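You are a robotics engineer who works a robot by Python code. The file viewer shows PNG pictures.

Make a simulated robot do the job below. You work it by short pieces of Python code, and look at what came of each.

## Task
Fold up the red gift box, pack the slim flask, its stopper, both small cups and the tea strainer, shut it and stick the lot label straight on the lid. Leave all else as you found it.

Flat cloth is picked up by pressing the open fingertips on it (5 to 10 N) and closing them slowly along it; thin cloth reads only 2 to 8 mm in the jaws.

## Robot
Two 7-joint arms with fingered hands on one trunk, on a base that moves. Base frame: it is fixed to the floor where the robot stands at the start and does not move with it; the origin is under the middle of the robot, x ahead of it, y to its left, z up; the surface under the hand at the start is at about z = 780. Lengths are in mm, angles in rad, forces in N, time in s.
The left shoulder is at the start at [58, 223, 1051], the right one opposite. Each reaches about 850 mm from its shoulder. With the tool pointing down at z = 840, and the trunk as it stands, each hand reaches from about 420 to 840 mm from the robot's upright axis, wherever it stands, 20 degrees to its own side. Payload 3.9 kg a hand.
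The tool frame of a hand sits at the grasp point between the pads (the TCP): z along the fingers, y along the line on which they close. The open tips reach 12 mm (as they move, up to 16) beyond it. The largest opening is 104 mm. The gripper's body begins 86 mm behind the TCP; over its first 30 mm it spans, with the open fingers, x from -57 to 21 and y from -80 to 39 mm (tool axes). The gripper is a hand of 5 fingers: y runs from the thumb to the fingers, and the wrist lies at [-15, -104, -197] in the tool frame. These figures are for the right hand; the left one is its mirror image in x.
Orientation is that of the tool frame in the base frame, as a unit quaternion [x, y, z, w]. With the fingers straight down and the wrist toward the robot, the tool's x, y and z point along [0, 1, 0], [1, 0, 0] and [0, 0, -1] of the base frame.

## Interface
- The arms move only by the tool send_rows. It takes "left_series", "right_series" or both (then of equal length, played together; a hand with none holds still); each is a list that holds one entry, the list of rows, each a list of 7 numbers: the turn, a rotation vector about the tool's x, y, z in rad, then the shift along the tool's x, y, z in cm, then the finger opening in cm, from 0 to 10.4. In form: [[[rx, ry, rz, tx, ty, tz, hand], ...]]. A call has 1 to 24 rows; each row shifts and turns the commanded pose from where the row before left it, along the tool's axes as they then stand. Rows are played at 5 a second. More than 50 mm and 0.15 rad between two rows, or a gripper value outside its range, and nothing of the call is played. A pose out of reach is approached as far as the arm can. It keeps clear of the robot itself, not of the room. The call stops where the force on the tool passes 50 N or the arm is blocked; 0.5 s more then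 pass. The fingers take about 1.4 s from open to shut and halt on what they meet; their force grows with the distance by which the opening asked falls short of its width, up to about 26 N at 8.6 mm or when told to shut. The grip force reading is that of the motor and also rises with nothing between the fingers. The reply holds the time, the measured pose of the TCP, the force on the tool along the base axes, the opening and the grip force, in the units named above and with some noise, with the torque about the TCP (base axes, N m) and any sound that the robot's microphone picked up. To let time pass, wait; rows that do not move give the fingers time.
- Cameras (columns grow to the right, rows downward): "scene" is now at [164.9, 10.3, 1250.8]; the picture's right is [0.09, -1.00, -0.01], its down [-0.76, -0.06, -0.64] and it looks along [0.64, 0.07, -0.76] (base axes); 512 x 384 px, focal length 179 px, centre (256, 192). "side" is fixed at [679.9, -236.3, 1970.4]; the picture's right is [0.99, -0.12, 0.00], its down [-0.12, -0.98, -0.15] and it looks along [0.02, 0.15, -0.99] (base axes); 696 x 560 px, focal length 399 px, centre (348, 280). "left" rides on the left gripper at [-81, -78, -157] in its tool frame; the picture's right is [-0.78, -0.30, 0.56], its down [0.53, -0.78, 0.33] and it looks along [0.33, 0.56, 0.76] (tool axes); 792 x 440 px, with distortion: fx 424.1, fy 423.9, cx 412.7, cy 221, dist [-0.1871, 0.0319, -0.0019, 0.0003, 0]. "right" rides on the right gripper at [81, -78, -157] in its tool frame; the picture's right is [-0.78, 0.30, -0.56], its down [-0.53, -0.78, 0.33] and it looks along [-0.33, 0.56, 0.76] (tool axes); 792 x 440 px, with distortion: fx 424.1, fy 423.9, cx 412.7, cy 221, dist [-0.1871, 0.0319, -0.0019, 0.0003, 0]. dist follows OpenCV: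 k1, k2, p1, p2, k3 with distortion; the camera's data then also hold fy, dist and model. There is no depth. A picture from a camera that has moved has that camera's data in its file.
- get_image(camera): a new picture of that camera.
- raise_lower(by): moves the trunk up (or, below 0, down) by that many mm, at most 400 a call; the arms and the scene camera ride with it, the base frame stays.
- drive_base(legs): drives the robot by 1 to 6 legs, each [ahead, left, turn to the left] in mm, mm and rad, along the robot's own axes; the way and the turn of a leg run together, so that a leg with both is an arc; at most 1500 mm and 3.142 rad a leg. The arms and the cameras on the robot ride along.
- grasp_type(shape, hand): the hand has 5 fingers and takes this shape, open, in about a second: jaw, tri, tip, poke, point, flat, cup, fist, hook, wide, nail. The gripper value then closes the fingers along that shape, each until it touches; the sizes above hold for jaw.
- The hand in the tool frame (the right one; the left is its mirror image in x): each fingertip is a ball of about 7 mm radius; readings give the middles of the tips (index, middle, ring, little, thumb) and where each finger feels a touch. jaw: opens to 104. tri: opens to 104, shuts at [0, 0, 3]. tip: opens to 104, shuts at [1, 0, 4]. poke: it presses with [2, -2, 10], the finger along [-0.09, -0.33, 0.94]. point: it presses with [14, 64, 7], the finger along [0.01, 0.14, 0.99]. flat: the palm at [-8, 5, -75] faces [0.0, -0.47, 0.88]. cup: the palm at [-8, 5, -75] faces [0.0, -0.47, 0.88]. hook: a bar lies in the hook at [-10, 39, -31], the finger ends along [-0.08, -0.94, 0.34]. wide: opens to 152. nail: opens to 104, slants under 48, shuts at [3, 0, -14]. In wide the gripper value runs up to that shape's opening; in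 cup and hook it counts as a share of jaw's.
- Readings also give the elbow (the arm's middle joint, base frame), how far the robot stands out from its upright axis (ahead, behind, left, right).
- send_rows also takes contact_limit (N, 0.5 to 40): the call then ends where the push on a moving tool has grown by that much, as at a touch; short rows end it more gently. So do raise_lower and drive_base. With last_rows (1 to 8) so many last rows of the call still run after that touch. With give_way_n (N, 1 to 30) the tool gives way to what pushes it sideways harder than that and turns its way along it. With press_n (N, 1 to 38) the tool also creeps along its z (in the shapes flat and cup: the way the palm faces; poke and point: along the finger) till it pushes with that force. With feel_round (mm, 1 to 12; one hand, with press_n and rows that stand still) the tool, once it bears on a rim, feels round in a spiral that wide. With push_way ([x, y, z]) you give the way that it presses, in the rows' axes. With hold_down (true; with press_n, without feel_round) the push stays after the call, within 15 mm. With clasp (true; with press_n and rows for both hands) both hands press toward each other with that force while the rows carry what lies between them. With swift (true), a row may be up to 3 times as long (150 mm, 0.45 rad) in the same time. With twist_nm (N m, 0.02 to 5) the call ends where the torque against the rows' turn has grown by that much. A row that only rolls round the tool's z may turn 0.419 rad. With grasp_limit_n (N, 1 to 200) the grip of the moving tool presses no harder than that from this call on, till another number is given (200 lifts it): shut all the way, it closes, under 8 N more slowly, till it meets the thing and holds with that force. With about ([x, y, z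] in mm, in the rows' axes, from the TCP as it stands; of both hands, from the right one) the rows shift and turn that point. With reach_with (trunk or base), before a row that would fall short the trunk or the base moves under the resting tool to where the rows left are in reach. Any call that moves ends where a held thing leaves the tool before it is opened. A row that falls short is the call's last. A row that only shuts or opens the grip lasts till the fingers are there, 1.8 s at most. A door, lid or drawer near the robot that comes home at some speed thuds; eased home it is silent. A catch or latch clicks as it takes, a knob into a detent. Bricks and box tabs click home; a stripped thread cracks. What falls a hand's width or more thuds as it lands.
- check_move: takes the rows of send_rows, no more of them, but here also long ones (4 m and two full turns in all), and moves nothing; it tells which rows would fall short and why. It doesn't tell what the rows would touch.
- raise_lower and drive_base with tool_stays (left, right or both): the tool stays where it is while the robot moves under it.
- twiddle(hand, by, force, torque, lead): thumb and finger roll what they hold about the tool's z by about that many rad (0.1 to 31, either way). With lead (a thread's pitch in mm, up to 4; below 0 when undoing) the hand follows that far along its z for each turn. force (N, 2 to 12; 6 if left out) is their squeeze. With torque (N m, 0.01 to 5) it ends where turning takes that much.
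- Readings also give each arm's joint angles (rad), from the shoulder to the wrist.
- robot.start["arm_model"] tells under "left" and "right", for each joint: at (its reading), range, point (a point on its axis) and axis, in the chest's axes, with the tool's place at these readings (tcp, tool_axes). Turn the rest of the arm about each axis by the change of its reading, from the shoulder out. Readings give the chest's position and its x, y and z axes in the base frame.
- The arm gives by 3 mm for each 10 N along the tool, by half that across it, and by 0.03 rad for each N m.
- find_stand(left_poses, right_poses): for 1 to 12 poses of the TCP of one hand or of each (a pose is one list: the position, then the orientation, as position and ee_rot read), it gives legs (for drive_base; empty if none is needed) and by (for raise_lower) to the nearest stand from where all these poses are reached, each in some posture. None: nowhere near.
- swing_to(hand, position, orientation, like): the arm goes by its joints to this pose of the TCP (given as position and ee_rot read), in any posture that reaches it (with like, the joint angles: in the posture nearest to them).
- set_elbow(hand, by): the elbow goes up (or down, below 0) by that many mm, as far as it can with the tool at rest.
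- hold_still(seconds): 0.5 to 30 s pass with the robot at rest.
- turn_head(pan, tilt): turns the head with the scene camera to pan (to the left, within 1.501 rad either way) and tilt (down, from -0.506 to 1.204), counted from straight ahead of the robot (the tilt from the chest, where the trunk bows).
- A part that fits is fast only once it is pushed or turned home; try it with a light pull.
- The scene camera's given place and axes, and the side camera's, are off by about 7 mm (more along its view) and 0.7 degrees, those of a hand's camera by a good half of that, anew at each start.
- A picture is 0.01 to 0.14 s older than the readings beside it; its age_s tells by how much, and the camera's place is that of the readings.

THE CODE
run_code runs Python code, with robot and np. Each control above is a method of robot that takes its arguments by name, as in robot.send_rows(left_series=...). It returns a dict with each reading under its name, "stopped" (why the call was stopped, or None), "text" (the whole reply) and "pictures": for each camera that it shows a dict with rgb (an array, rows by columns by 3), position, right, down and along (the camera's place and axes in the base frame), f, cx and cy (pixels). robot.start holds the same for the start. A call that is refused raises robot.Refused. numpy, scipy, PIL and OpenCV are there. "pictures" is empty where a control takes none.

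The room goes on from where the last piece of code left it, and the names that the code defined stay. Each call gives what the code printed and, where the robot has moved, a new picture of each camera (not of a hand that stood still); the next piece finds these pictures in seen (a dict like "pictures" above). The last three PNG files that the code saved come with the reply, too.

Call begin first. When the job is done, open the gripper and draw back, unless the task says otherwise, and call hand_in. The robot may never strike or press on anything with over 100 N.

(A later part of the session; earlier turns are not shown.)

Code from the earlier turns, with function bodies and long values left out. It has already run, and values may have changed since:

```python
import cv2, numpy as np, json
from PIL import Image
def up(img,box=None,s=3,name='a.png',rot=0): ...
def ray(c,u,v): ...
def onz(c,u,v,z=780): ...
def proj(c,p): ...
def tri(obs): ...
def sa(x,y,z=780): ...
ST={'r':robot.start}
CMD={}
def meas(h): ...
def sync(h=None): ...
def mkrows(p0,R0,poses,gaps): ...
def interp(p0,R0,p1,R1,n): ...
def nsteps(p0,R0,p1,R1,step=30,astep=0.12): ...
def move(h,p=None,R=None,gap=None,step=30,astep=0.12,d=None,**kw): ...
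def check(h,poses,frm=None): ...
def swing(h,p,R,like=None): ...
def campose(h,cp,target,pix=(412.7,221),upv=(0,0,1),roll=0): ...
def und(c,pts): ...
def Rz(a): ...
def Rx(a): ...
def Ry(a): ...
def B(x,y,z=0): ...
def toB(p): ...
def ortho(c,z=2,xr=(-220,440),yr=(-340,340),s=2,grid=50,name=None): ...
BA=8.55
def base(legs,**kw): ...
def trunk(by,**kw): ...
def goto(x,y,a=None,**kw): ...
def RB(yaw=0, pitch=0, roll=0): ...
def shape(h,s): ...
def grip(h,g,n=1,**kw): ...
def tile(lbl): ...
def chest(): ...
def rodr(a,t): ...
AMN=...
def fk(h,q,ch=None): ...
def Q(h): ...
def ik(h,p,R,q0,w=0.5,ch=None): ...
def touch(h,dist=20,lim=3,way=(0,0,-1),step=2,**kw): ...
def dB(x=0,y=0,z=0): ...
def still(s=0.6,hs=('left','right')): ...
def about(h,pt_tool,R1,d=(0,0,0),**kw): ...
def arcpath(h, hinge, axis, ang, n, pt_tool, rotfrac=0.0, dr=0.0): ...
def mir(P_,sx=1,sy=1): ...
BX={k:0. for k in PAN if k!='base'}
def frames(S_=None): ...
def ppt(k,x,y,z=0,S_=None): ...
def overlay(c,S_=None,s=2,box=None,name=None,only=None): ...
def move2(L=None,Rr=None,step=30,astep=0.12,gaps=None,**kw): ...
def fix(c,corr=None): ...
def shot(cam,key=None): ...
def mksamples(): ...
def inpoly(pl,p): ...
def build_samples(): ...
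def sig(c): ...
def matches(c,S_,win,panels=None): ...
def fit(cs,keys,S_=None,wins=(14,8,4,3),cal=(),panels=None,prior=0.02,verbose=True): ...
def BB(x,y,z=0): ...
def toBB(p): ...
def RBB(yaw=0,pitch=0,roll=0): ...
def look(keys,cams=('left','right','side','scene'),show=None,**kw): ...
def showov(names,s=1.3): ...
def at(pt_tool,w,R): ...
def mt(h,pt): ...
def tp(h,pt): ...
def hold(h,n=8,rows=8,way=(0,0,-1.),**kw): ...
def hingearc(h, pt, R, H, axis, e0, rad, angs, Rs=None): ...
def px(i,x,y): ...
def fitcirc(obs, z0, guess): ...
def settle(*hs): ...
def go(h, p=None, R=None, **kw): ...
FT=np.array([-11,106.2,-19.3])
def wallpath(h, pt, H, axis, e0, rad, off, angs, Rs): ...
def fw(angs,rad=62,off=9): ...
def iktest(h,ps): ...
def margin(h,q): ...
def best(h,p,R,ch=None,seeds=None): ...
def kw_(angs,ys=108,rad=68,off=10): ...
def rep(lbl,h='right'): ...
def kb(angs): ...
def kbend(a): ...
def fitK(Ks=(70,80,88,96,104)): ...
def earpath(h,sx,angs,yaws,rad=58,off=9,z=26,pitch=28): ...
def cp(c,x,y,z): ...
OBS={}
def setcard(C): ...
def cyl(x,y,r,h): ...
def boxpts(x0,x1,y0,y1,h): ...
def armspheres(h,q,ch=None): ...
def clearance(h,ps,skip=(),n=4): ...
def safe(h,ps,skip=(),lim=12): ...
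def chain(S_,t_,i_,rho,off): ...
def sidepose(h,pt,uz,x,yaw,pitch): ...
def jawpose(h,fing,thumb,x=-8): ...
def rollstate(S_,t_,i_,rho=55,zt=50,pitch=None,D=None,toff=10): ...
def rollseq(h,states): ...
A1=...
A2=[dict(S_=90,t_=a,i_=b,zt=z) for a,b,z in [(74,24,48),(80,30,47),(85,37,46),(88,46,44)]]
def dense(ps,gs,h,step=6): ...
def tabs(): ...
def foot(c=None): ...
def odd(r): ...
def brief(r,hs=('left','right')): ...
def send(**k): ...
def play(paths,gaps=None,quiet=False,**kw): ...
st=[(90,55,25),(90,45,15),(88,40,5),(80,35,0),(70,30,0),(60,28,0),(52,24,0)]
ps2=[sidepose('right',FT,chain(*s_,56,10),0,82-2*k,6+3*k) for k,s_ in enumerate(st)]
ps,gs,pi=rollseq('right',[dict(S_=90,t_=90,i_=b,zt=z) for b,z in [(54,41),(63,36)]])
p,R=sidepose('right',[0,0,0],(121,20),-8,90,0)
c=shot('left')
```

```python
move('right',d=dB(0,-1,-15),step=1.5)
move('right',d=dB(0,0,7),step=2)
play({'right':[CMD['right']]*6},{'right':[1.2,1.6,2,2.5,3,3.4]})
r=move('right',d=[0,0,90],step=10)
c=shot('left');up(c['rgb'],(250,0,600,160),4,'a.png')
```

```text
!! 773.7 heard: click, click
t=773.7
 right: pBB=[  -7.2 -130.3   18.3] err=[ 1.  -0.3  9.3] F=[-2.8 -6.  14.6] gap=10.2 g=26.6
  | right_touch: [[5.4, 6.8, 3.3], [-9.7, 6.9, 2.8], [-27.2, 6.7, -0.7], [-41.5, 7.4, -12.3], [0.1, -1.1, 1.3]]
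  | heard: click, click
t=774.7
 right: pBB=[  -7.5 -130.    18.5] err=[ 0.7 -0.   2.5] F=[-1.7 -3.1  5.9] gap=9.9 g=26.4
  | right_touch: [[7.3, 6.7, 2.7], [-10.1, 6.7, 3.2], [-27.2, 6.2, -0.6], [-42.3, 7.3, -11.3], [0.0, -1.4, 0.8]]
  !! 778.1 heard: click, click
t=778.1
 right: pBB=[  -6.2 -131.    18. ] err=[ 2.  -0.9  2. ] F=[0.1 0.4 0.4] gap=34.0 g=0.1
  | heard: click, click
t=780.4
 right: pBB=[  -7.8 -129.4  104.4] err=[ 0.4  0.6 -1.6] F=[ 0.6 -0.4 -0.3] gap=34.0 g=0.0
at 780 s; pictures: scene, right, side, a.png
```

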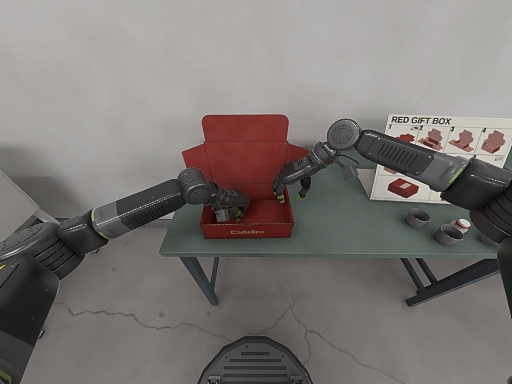

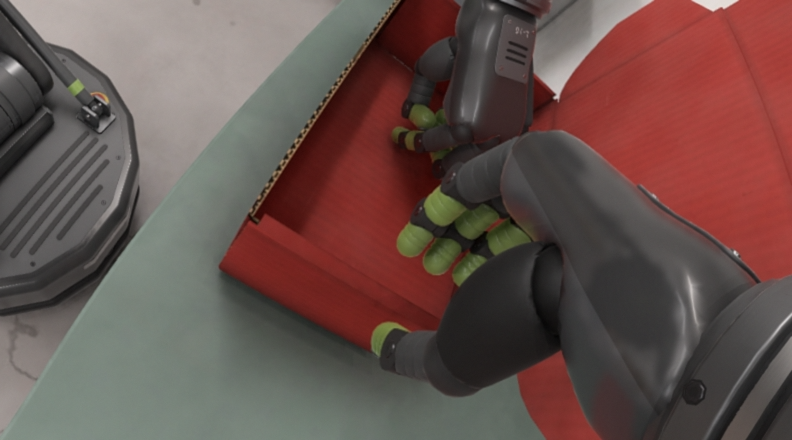

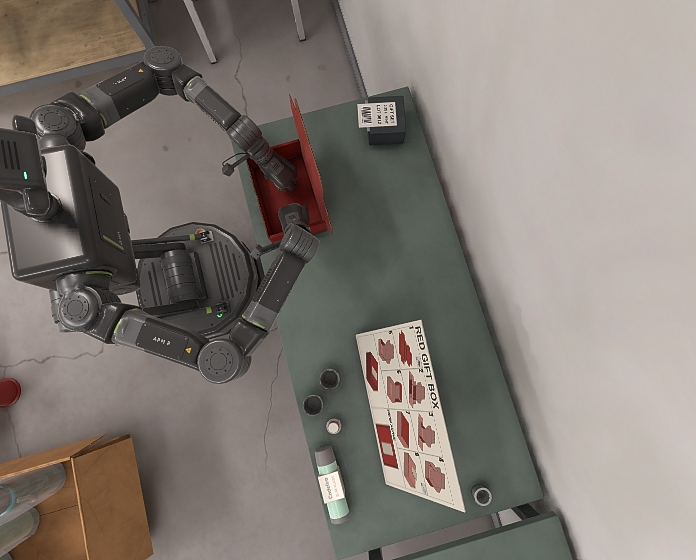

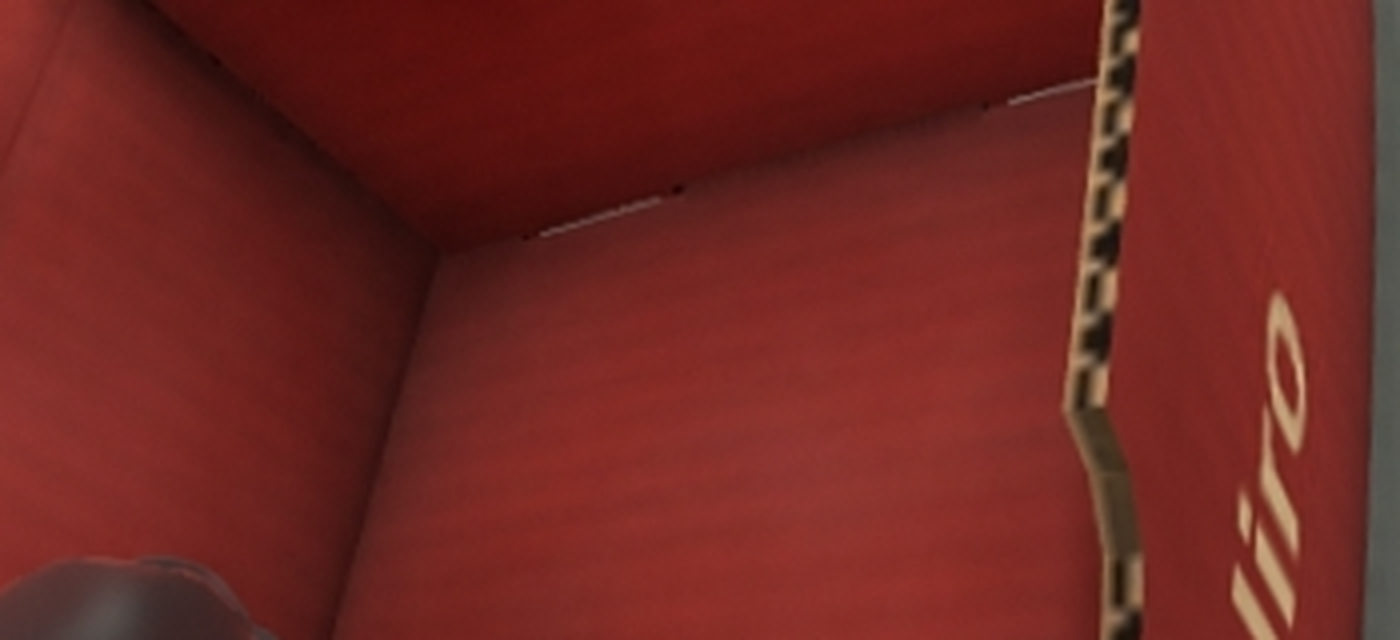

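```python
BX.update(SR=90,tR=90,iR=90,eFR=90,eKR=90)
move('right',d=dB(-30,-60,70),quiet=True)
sync('left');move('left',d=[0,0,15],step=5,quiet=True);move('left',d=[0,0,130],step=20,quiet=True)
move2((BB(-70,170,200),RBB(-50,5)),(BB(-70,-190,200),RBB(50,5)),quiet=True)
shape('left','jaw')
look(['x','y','a','K','F'],wins=(10,6,3),prior=0.3)
ims=[]
for pan,tilt in [(-0.9,0.6),(-1.5,0.9)]:
    ST['r']=robot.turn_head(pan=pan,tilt=tilt);c=shot('scene',f'look{pan}');ims.append(cv2.resize(c['rgb'],None,fx=1.7,fy=1.7,interpolation=cv2.INTER_CUBIC))
ST['r']=robot.turn_head(pan=0,tilt=0.65)
Image.fromarray(np.hstack(ims)).save('a.png')
S=shot('side')
for z in (0,300,450): print(z,[toB(onz(S,u,v,z)).round() for u,v in [(130,436),(70,452),(152,556),(0,463)]])
```

```text
fit {'x': -81.4, 'y': 159.3, 'a': 1.7, 'K': 86.1, 'F': 88.3} med 0.62 {'F': 121, 'lid': 21, 'T': 106, 'dL': 33, 'eFR': 28, 'SR': 78, 'tR': 35, 'dR': 37, 'base': 95, 'eFL': 39, 'SL': 78, 'tL': 50, 'eKR': 19, 'eKL': 18, 'iL': 11, 'iR': 2, 'K': 5} {}
0 [array([-1134.,  -465.,  -780.]), array([-1419.,  -460.,  -780.]), array([-1136., -1002.,  -780.]), array([-1744.,  -420.,  -780.])]
300 [array([-963., -442., -480.]), array([-1205.,  -438.,  -480.]), array([-965., -898., -480.]), array([-1480.,  -404.,  -480.])]
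450 [array([-878., -431., -330.]), array([-1098.,  -427.,  -330.]), array([-879., -845., -330.]), array([-1349.,  -396.,  -330.])]
at 794 s; pictures: scene, right, left, side, a.png
```

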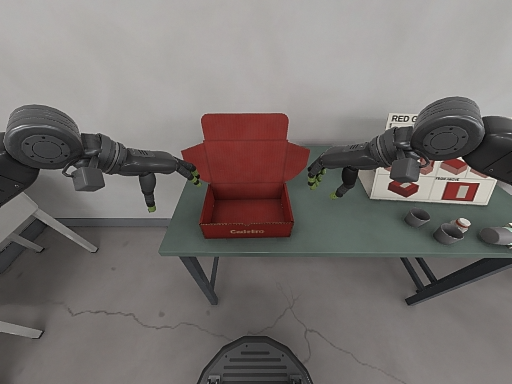

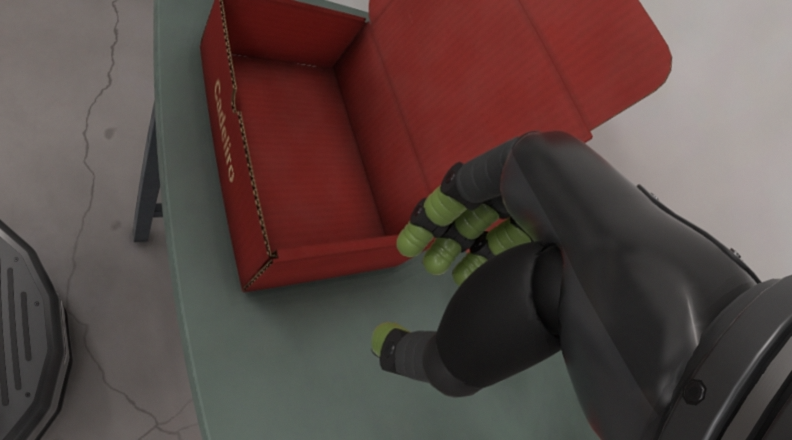

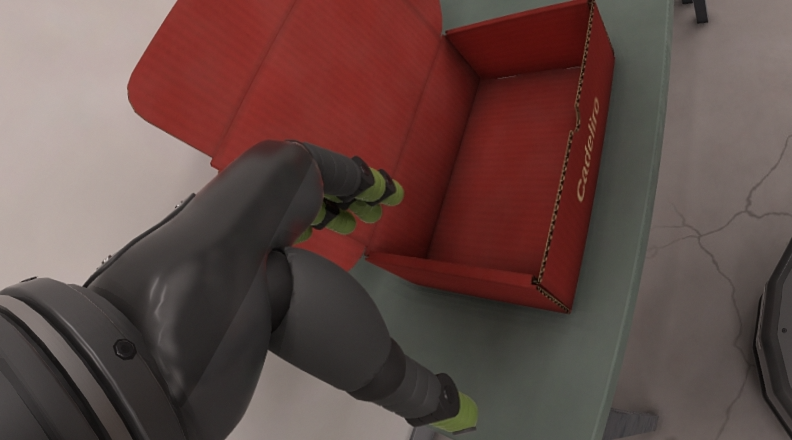

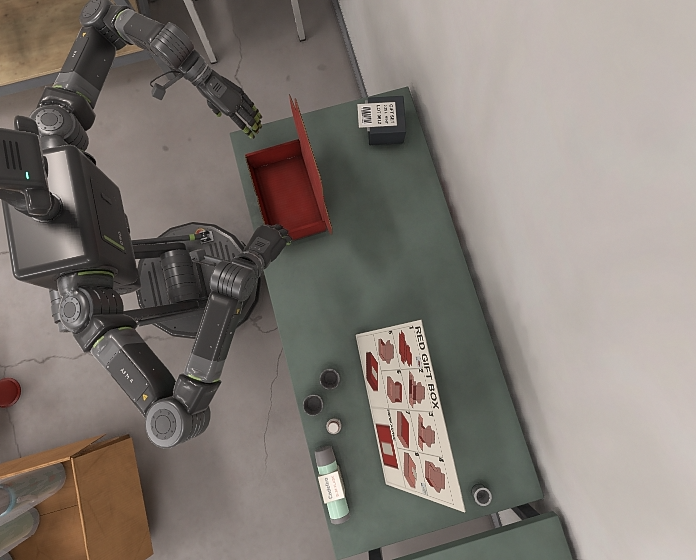

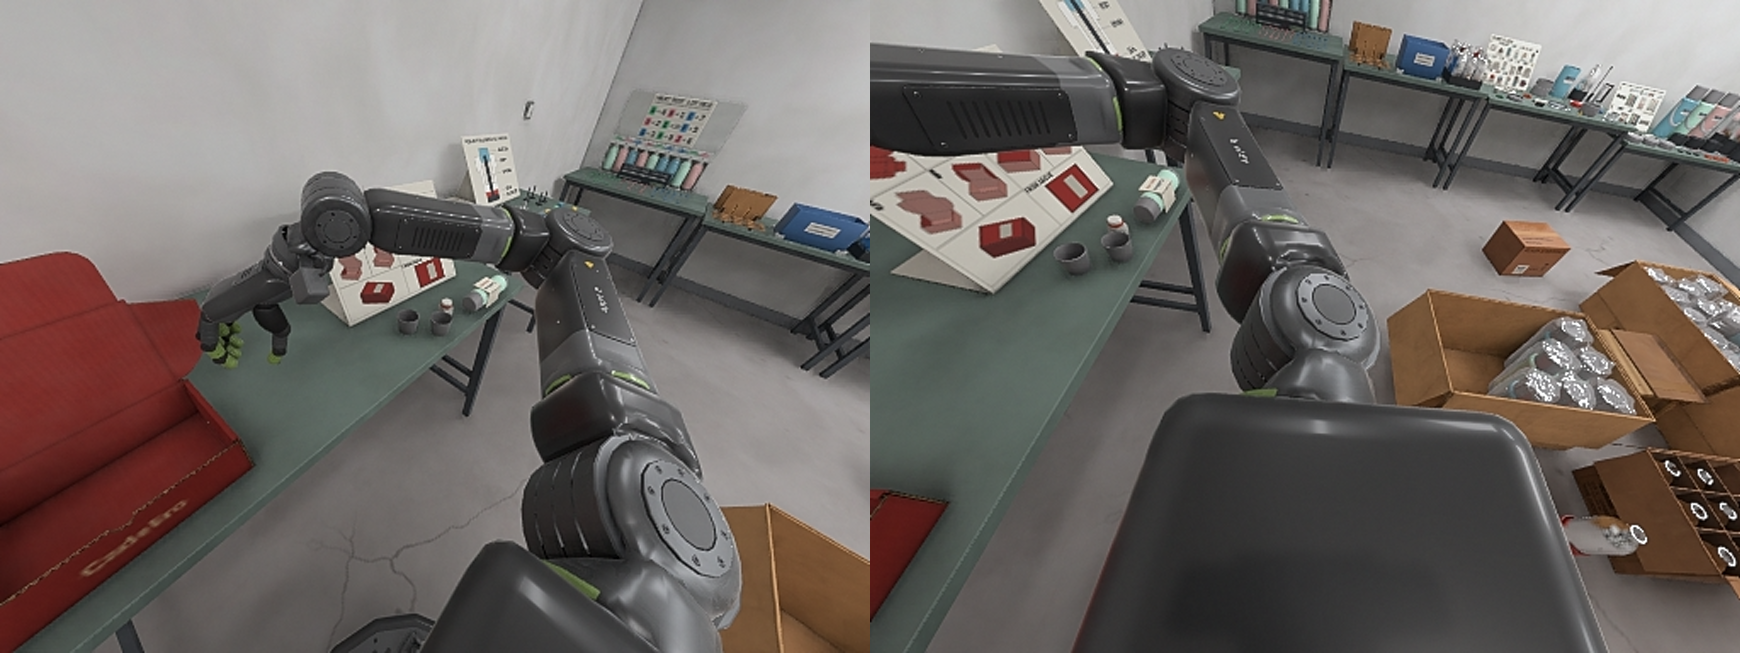

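```python
import inspect
c=shot('side'); 
from PIL import Image
Image.fromarray(c['rgb']).resize((1392,1120),Image.LANCZOS).save('side.png')
c2=shot('scene'); Image.fromarray(c2['rgb']).resize((1024,768),Image.LANCZOS).save('scene.png')
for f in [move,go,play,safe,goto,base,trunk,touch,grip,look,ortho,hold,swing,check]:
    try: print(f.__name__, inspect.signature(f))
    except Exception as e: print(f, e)
print(OBS.keys()); print(BX)
print(ST['r']['text'])
```

```text
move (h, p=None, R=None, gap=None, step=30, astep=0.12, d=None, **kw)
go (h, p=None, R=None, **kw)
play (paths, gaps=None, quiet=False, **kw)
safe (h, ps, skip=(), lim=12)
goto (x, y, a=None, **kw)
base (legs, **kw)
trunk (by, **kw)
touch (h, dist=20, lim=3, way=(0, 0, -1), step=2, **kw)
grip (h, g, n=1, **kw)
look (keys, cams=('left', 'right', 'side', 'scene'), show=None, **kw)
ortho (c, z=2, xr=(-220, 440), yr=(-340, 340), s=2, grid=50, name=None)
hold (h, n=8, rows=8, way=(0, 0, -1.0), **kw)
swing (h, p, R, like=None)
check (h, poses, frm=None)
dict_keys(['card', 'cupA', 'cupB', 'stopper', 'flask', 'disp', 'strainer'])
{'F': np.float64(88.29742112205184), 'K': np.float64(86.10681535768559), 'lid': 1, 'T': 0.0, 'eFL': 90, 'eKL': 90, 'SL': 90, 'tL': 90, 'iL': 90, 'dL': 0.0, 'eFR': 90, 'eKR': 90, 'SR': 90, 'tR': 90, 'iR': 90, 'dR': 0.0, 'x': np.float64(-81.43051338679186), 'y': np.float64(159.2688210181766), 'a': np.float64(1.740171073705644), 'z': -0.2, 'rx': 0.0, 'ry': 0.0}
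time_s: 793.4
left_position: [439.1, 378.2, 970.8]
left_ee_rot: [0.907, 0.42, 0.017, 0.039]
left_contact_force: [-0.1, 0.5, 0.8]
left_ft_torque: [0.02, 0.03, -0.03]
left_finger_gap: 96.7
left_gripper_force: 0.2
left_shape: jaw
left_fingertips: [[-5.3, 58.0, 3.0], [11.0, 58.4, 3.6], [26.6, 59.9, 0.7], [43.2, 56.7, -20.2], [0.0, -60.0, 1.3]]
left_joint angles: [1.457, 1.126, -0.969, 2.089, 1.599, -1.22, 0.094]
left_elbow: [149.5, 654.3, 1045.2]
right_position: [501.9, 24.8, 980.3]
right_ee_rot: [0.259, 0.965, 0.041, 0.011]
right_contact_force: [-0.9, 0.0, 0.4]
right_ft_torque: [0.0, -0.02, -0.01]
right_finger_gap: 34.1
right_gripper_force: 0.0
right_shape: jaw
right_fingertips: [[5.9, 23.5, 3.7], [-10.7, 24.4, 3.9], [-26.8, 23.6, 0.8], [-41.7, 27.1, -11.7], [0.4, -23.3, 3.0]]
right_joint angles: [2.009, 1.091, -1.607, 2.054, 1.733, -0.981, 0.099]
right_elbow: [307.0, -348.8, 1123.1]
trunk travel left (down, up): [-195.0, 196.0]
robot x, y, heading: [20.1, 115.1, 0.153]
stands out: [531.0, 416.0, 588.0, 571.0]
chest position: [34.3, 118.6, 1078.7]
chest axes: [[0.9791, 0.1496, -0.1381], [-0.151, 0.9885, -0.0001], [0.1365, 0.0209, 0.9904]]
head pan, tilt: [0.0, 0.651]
at 797 s; pictures: side.png, scene.png
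```

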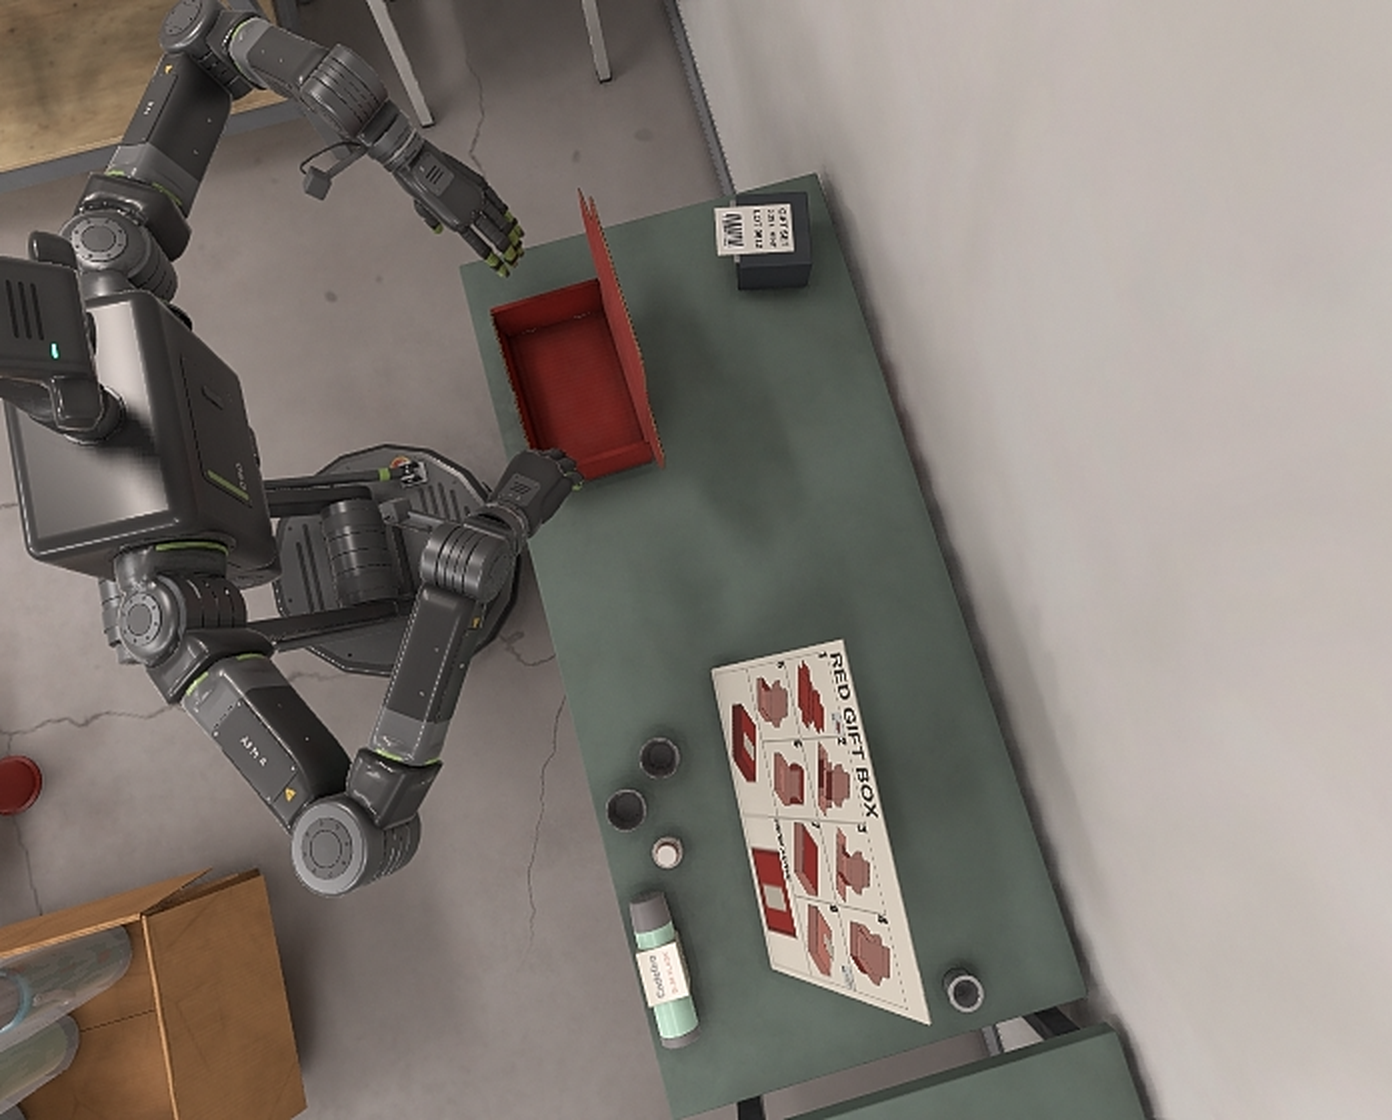

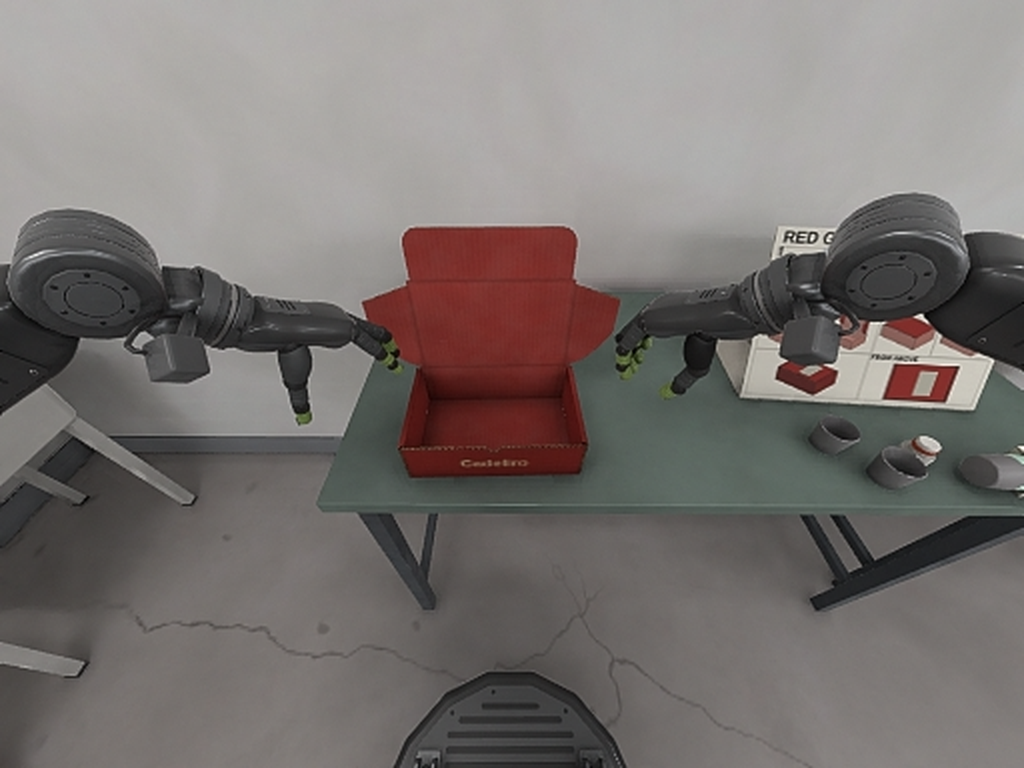

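```python
r=robot.turn_head(pan=-1.5,tilt=0.95)
cs=shot('scene'); cd=shot('side')
Image.fromarray(cs['rgb']).resize((1536,1152),Image.LANCZOS).save('scene.png')
up(cd['rgb'],(0,360,220,560),5,'side.png')
print({k:np.array(v).shape for k,v in OBS.items()})
```

```text
{'card': (736, 3), 'cupA': (37, 3), 'cupB': (37, 3), 'stopper': (37, 3), 'flask': (144, 3), 'disp': (144, 3), 'strainer': (37, 3)}
at 801 s; pictures: scene, side, scene.png, side.png
```

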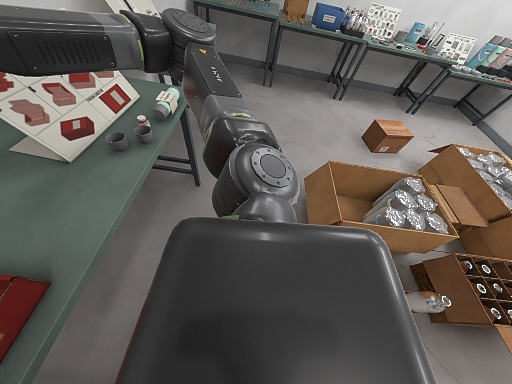

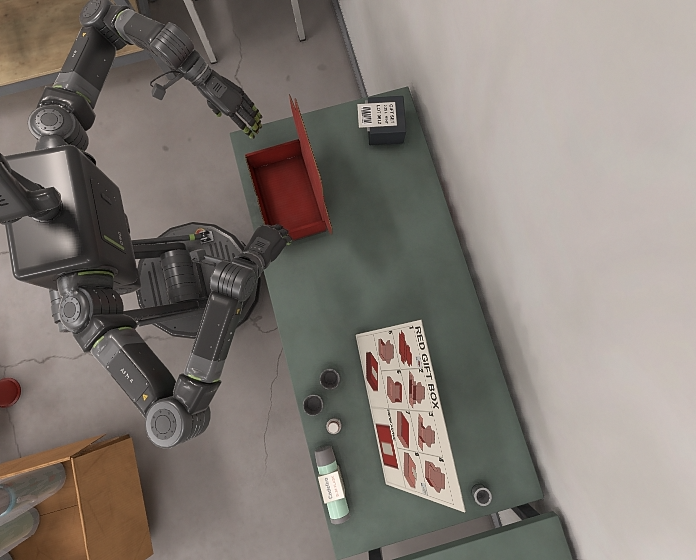

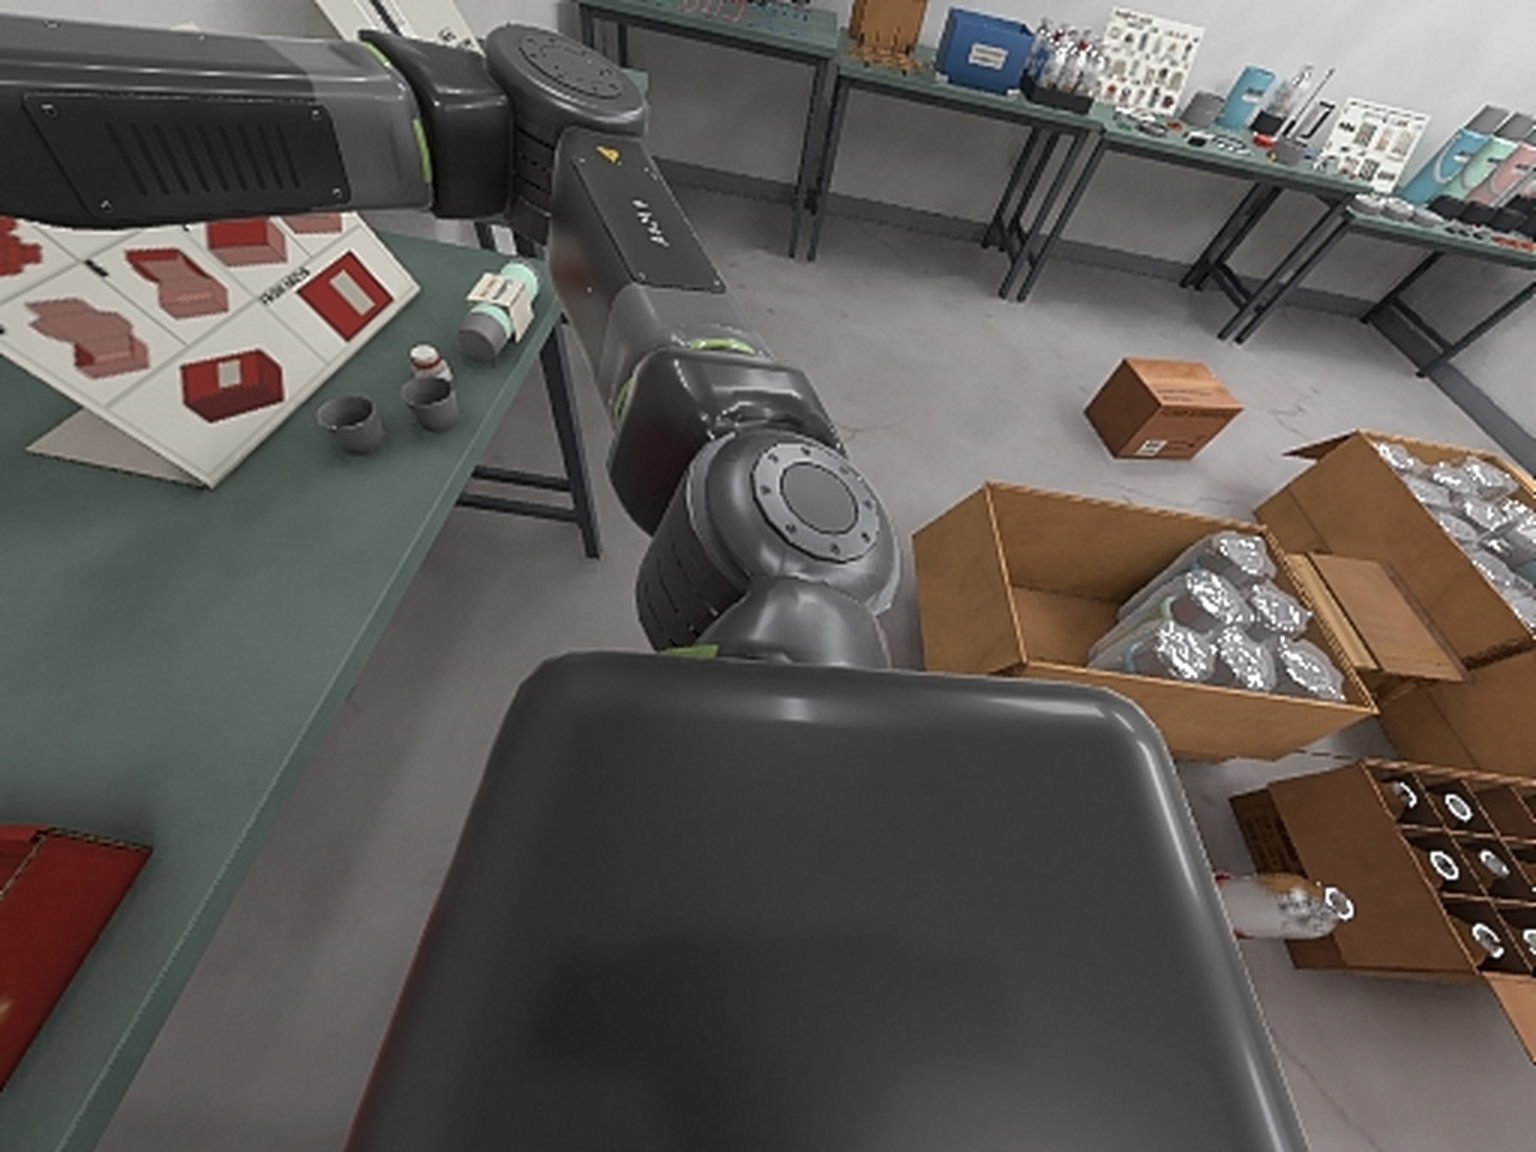

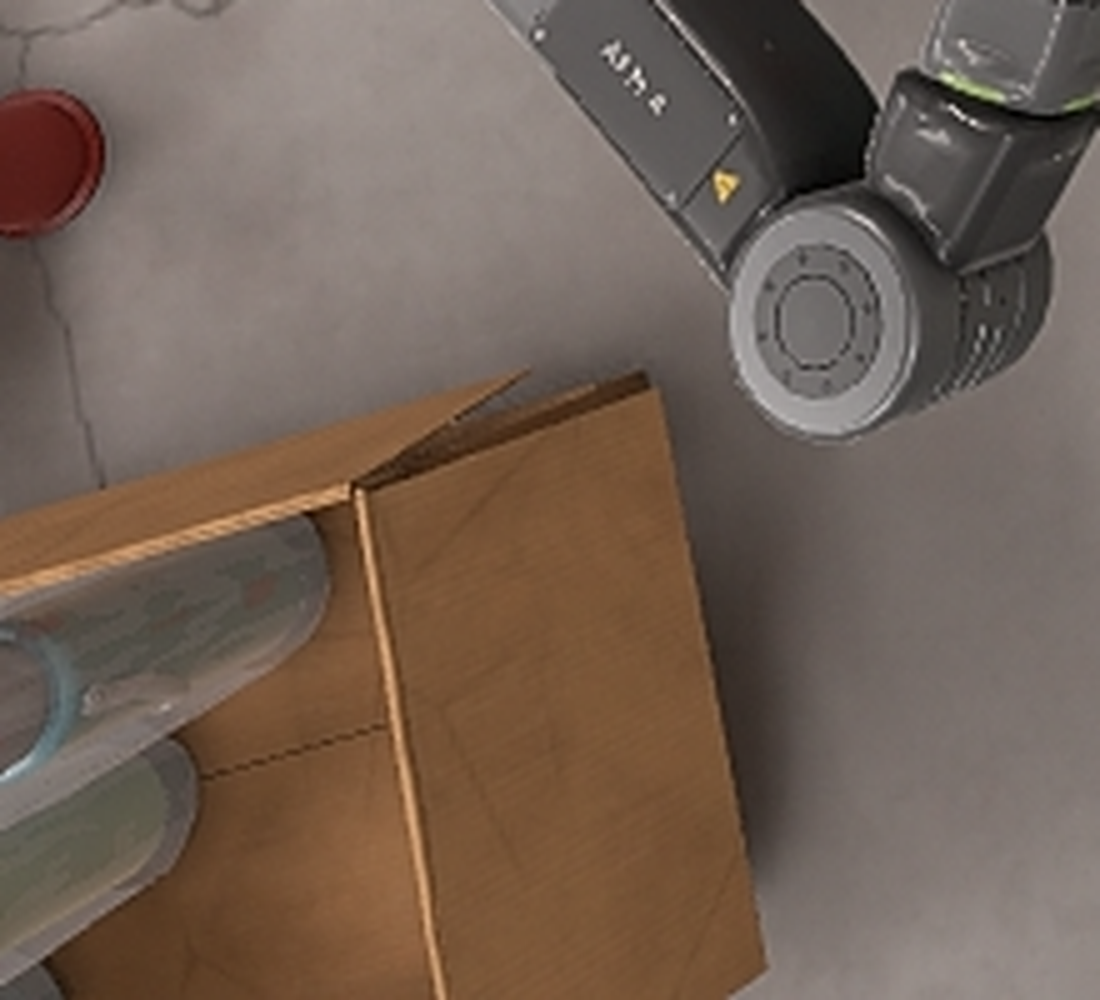

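```python
for nm,a,b in [('top near',(71.4,457.6),(341.7,221.7)),('flap far',(153.4,553.6),(304.7,178.3))]:
    p,e=tri([(cd,*a),(cs,*b)]);print(nm,toB(p).round(),p[2].round(),e)
print('flap near',toB(onz(cd,132,438,p[2])).round(), 'floor corner',toB(onz(cd,129,434,0)).round())
print('red thing',toB(onz(cd,6,393,20)).round())
r=robot.turn_head(pan=-0.5,tilt=0.7);ST['r']=r
```

```text
top near [-1149.  -454.  -400.] 380.0 [1.9, 1.9]
flap far [-1039.  -938.  -612.] 168.0 [5.9, 5.9]
flap near [-1031.  -463.  -612.] floor corner [-1136.  -455.  -780.]
red thing [-1654.  -112.  -760.]
at 805 s; pictures: scene, side
```

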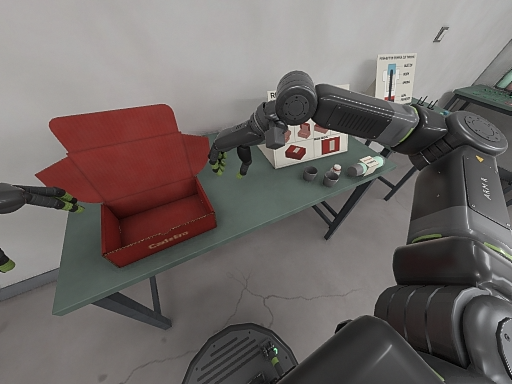

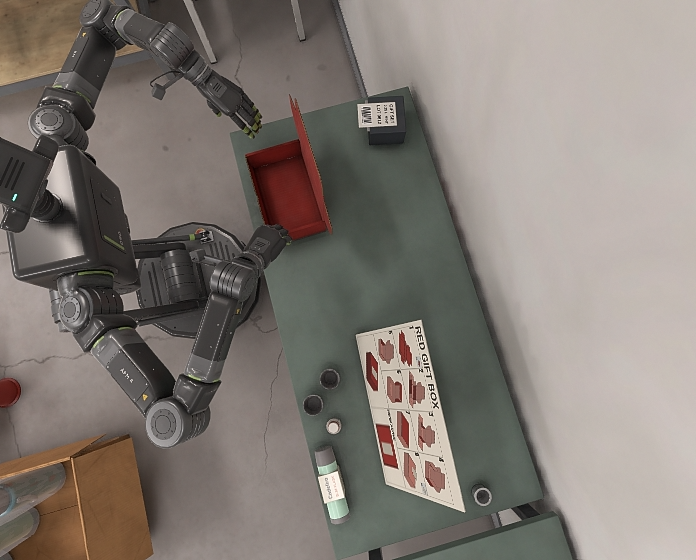

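```python
def chat(x,y,yaw=0,dz=0):
    t,R=chest();X,Y,A=ST['r']['robot x, y, heading'];o=np.array([X,Y,0]);n=B(x,y,0)*[1,1,0]
    Rr=Rz(BA+yaw-np.degrees(A));return n+Rr@(t-o)+[0,0,dz],Rr@R
def tryat(h,ch,poses):
    q=Q(h) if h else None
    for nm,(p,R) in poses.items():
        q1,e=ik(h,p,R,q,ch=ch);pts=fk(h,q1,ch)[2]
        print('  ',nm,q1.round(1),round(e,1),'m',round(margin(h,q1),2),'elb',toB(pts[3]).round())
P={'flask':(B(-166,-673,30),RB(-2)),'flask up':(B(-166,-673,200),RB(-2)),'cupB':(B(-97,-402,35),RB(0)),'stop':(B(-120,-533,20),RB(0)),
   'in':(BB(20,0,33),RBB(0)),'in up':(BB(-10,0,200),RBB(0)),'inL':(BB(-20,82,40),RBB(20)),'inR':(BB(-20,-82,40),RBB(0))}
for s in [(-570,-120),(-600,-60),(-560,-300),(-612,200),(-612,300)]:
    print(s);tryat('right',chat(*s),P)
print(AMN['right']['rg'])
```

```text
(-570, -120)
   flask [ 1.8  1.8 -1.8  1.8  1.5 -0.7  0.1] 0.0 m 0.72 elb [-568. -668.  283.]
   flask up [ 2.   1.7 -1.5  1.8  1.6 -1.3  0.1] 0.0 m 0.7 elb [-551. -670.  283.]
   cupB [ 1.7  1.2 -1.7  2.2  0.8 -1.1  1.1] 0.0 m 0.34 elb [-392. -647.  283.]
   stop [ 1.7  1.6 -1.9  2.   1.  -0.8  0.7] 0.0 m 0.48 elb [-492. -671.  288.]
   in [ 1.5 -0.4 -1.6  1.1  0.7 -1.3  1.5] 37.8 m 0.05 elb [-222. -213.  235.]
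   in up [ 2.  -0.4 -1.6  1.2  1.2 -1.4  1.5] 35.2 m 0.05 elb [-230. -213.  381.]
   inL [ 1.5 -0.4 -1.6  1.2  0.7 -1.1  1.3] 68.6 m 0.05 elb [-224. -213.  226.]
   inR [ 1.8 -0.3 -1.8  1.4  1.  -1.4  1.7] 0.0 m 0.13 elb [-207. -237.  304.]
(-600, -60)
   flask [ 1.8  1.7 -1.9  1.5  1.7 -0.7 -0.2] 0.0 m 0.71 elb [-559. -612.  286.]
   flask up [ 2.   1.6 -1.5  1.5  1.6 -1.3 -0.1] 0.0 m 0.72 elb [-547. -612.  294.]
   cupB [ 1.7  1.3 -1.8  2.   1.  -0.9  0.9] 0.0 m 0.52 elb [-441. -594.  288.]
   stop [ 1.7  1.5 -1.9  1.8  1.3 -0.7  0.4] 0.0 m 0.71 elb [-512. -610.  289.]
   in [ 1.5 -0.4 -1.6  1.   0.8 -1.4  1.4] 2.4 m 0.05 elb [-251. -153.  244.]
   in up [ 2.1 -0.4 -1.7  1.1  1.4 -1.4  1.4] 0.0 m 0.05 elb [-269. -153.  408.]
   inL [ 1.5 -0.4 -1.6  1.1  0.8 -1.2  1.2] 29.1 m 0.05 elb [-251. -153.  239.]
   inR [ 1.7 -0.1 -1.8  1.5  0.9 -1.4  1.7] 0.0 m 0.32 elb [-222. -238.  295.]
(-560, -300)
   flask [ 1.8  1.7 -1.9  2.3  0.9 -0.9  0.9] 0.0 m 0.21 elb [-517. -852.  286.]
   flask up [ 2.1  1.6 -1.5  2.3  1.4 -1.4  0.7] 0.0 m 0.25 elb [-502. -852.  296.]
   cupB [ 1.6  0.7 -1.7  2.2  0.8 -1.5  1.6] 0.0 m 0.34 elb [-243. -716.  261.]
   stop [ 1.6  1.2 -1.7  2.3  0.7 -1.2  1.3] 0.0 m 0.21 elb [-358. -815.  268.]
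   in [ 1.4 -0.4 -1.6  1.1  0.6 -1.   1.6] 164.9 m 0.05 elb [-219. -392.  207.]
   in up [ 1.9 -0.4 -1.6  1.2  1.1 -1.   1.7] 161.2 m 0.05 elb [-212. -393.  351.]
   inL [ 1.4 -0.4 -1.6  1.2  0.5 -0.7  1.4] 205.7 m 0.05 elb [-225. -392.  190.]
   inR [ 1.5 -0.4 -1.6  1.2  0.7 -1.2  1.6] 101.2 m 0.05 elb [-215. -393.  222.]
(-612, 200)
   flask [ 1.5  1.2 -1.8  0.1  2.6 -0.9 -1.3] 63.9 m 0.09 elb [-426. -321.  256.]
   flask up [ 2.   1.2 -1.6  0.1  1.9 -1.2 -1.1] 65.1 m 0.09 elb [-428. -321.  337.]
   cupB [ 1.7  1.4 -1.8  1.2  1.8 -0.7 -0.3] 0.0 m 0.78 elb [-490. -345.  289.]
   stop [ 1.4  1.2 -1.4  0.4  2.1 -1.  -1. ] 0.0 m 0.33 elb [-417. -317.  256.]
   in [ 1.6  0.4 -1.7  1.8  0.8 -1.3  1.4] 0.0 m 0.7 elb [-255. -145.  273.]
   in up [ 2.1  0.5 -1.7  1.8  1.3 -1.4  1.4] 0.0 m 0.62 elb [-278. -151.  406.]
   inL [ 1.6  0.3 -1.7  1.8  0.9 -1.2  1.2] 0.0 m 0.72 elb [-243. -109.  271.]
   inR [ 1.6  0.7 -1.7  2.   0.8 -1.3  1.4] 0.0 m 0.5 elb [-302. -226.  272.]
(-612, 300)
   flask [ 1.4  1.2 -1.8  0.1  2.7 -0.7 -1.3] 130.5 m 0.09 elb [-437. -225.  252.]
   flask up [ 2.   1.2 -1.8  0.1  2.1 -0.9 -1.2] 128.7 m 0.09 elb [-439. -227.  326.]
   cupB [ 1.5  1.2 -1.5  0.6  2.1 -0.9 -0.8] 0.0 m 0.58 elb [-434. -226.  270.]
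   stop [ 1.5  1.1 -1.7  0.1  2.5 -0.9 -1.2] 56.3 m 0.09 elb [-402. -209.  252.]
   in [ 1.6  0.7 -1.7  1.9  0.8 -1.2  1.3] 0.0 m 0.63 elb [-302. -126.  271.]
   in up [ 2.1  0.8 -1.7  2.   1.3 -1.4  1.2] 0.0 m 0.55 elb [-324. -134.  383.]
   inL [ 1.6  0.6 -1.7  2.   0.9 -1.1  1.1] 0.0 m 0.55 elb [-284. -100.  269.]
   inR [ 1.6  1.  -1.7  2.1  0.9 -1.1  1.2] 0.0 m 0.46 elb [-370. -191.  279.]
[[-1.15  2.97]
 [-0.4   2.57]
 [-2.57  2.57]
 [ 0.03  2.51]
 [-2.86  2.86]
 [-2.01  2.01]
 [-3.    3.  ]]
at 805 s; pictures: none, as the robot has not moved
```

```python
sync()
L=(BB(-130,250,240),RBB(-40,5));safe('left',[L]);move('left',*L,quiet=True)
t=B(-612,-60);goto(t[0],t[1])
ps=[(B(-170,-450,200),RB(10)),(B(-180,-660,160),RB(-2))]
safe('right',ps)
move('right',*ps[0],gap=10.4,quiet=True);go('right',*ps[1]);brief(ST['r'])
c=shot('right','f1');
ortho(c,54,(-260,-40),(-820,-380),2.5,50,'o.png');
```

```text
left every row is in reach {}
t=810.2
 left: pBB=[-138.7   62.1  242. ] err=[0. 0. 0.] F=[-0.2 -0.6  0. ] gap=96.7 g=0.0
 right: pBB=[ -79.7 -379.1  200.2] err=[0. 0. 0.] F=[-0.2 -0.6  0.5] gap=34.1 g=0.1
[49.3, -66.8, 0.153] [527.0, 417.0, 617.0, 572.0]
right every row is in reach {}
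t=818.6
 left: pBB=[-139.2   62.1  242.3] err=[-0.5  0.1  0.3] F=[-0.9  0.1  0.2] gap=96.7 g=0.2
 right: pBB=[-124.2 -814.8  158.5] err=[-0.8  1.  -1.5] F=[ 0.2  0.3 -0.2] gap=97.7 g=0.1
at 819 s; pictures: scene, right, left, side, o.png
```

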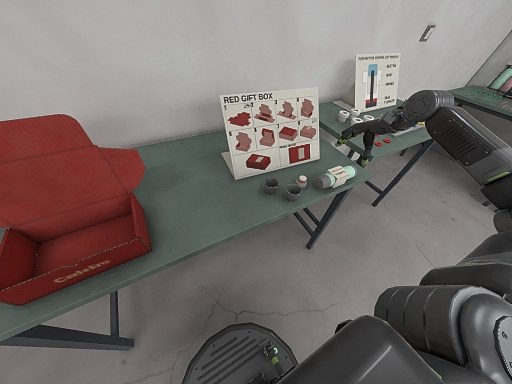

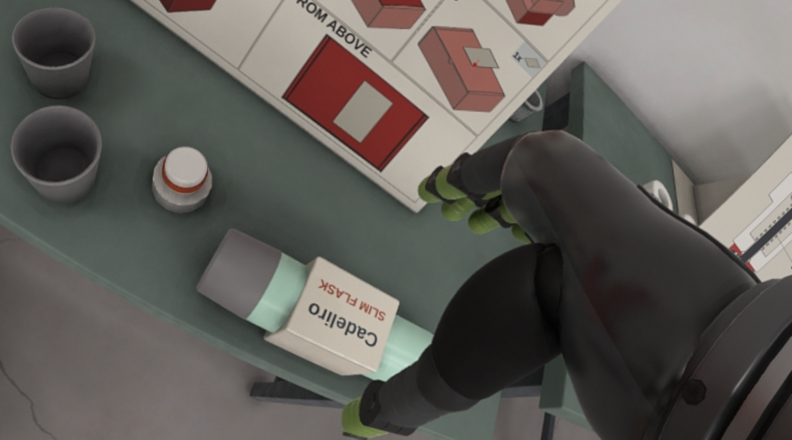

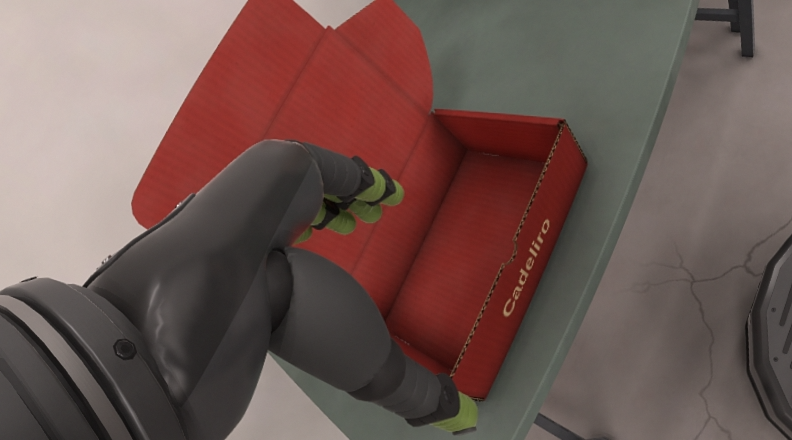

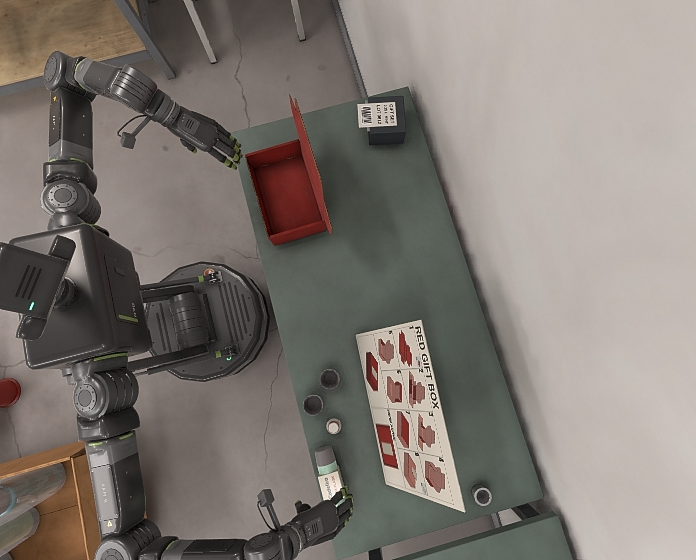

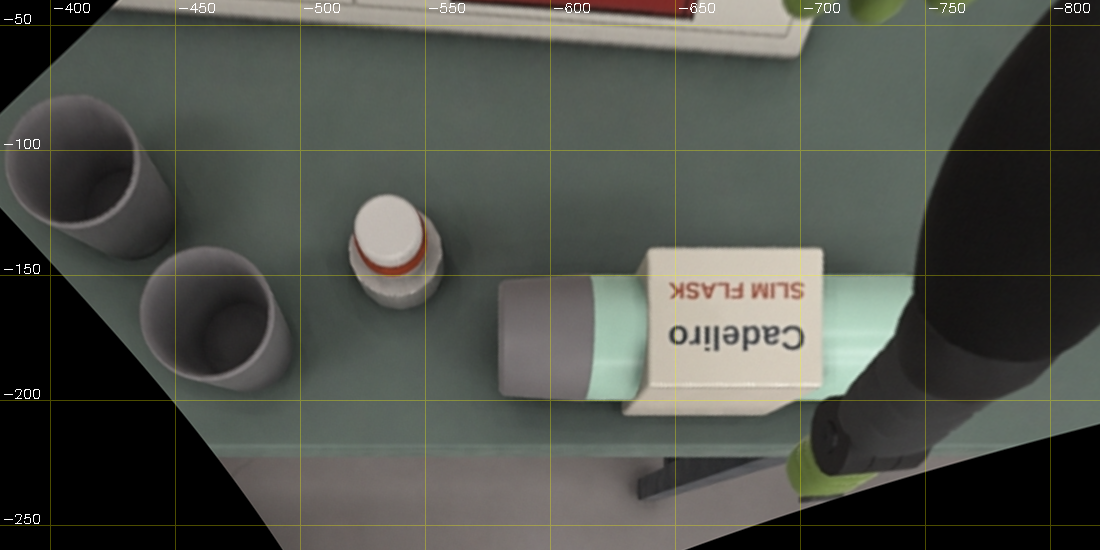

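```python
ps=[(B(-166.5,-672,100),RB(0)),(B(-166.5,-672,28),RB(0))]
safe('right',ps,skip=('flask',))
go('right',*ps[0],gap=9.0);rep('empty')
move('right',*ps[1],step=8,contact_limit=5)
settle('right');print(toB(CMD['right'][0]).round(1))
grip('right',0,n=3,grasp_limit_n=15)
move('right',d=(0,0,40),step=6);rep('lifted')
print(ST['r']['right_fingertips'])
```

```text
right every row is in reach {}
empty R [ 0.1 -0.5  1. ] L [0.2 1.1 0.4] None
t=827.5
 right: pBB=[-110.3 -829.    27.5] err=[-0.  -0.7 -0.5] F=[-0.4  0.4  0.6] gap=93.0 g=0.0
[-166.4 -672.6   27.6]
t=830.4
 right: pBB=[-110.1 -829.    27.6] err=[ 0.1 -0.1  0. ] F=[ 0.2  0.2 -0.1] gap=61.0 g=15.5
  | right_touch: [[7.4, 31.9, -27.3], [-10.9, 30.4, 4.5], -, -, [0.2, -23.5, 2.9]]
t=832.2
 right: pBB=[-108.8 -828.8   68.5] err=[1.4 0.1 0.9] F=[-0.1 -0.3 -2.8] gap=59.7 g=15.1
  | right_touch: [-, [-10.4, 30.9, 4.7], [-27.3, 30.6, 0.0], -, [-0.3, -24.9, 3.3]]
lifted R [ 0.1  0.3 -2.6] L [-0.9  0.3 -0.3] [None, [-10.6, 30.8, 4.6], [-27.1, 30.7, -0.1], None, [0.2, -25.3, 3.6]]
[[4.8, 41.5, 6.5], [-11.9, 34.6, 5.0], [-27.3, 36.4, -0.5], [-42.3, 37.3, -12.0], [-0.1, -30.2, 3.4]]
at 833 s; pictures: scene, right, side
```

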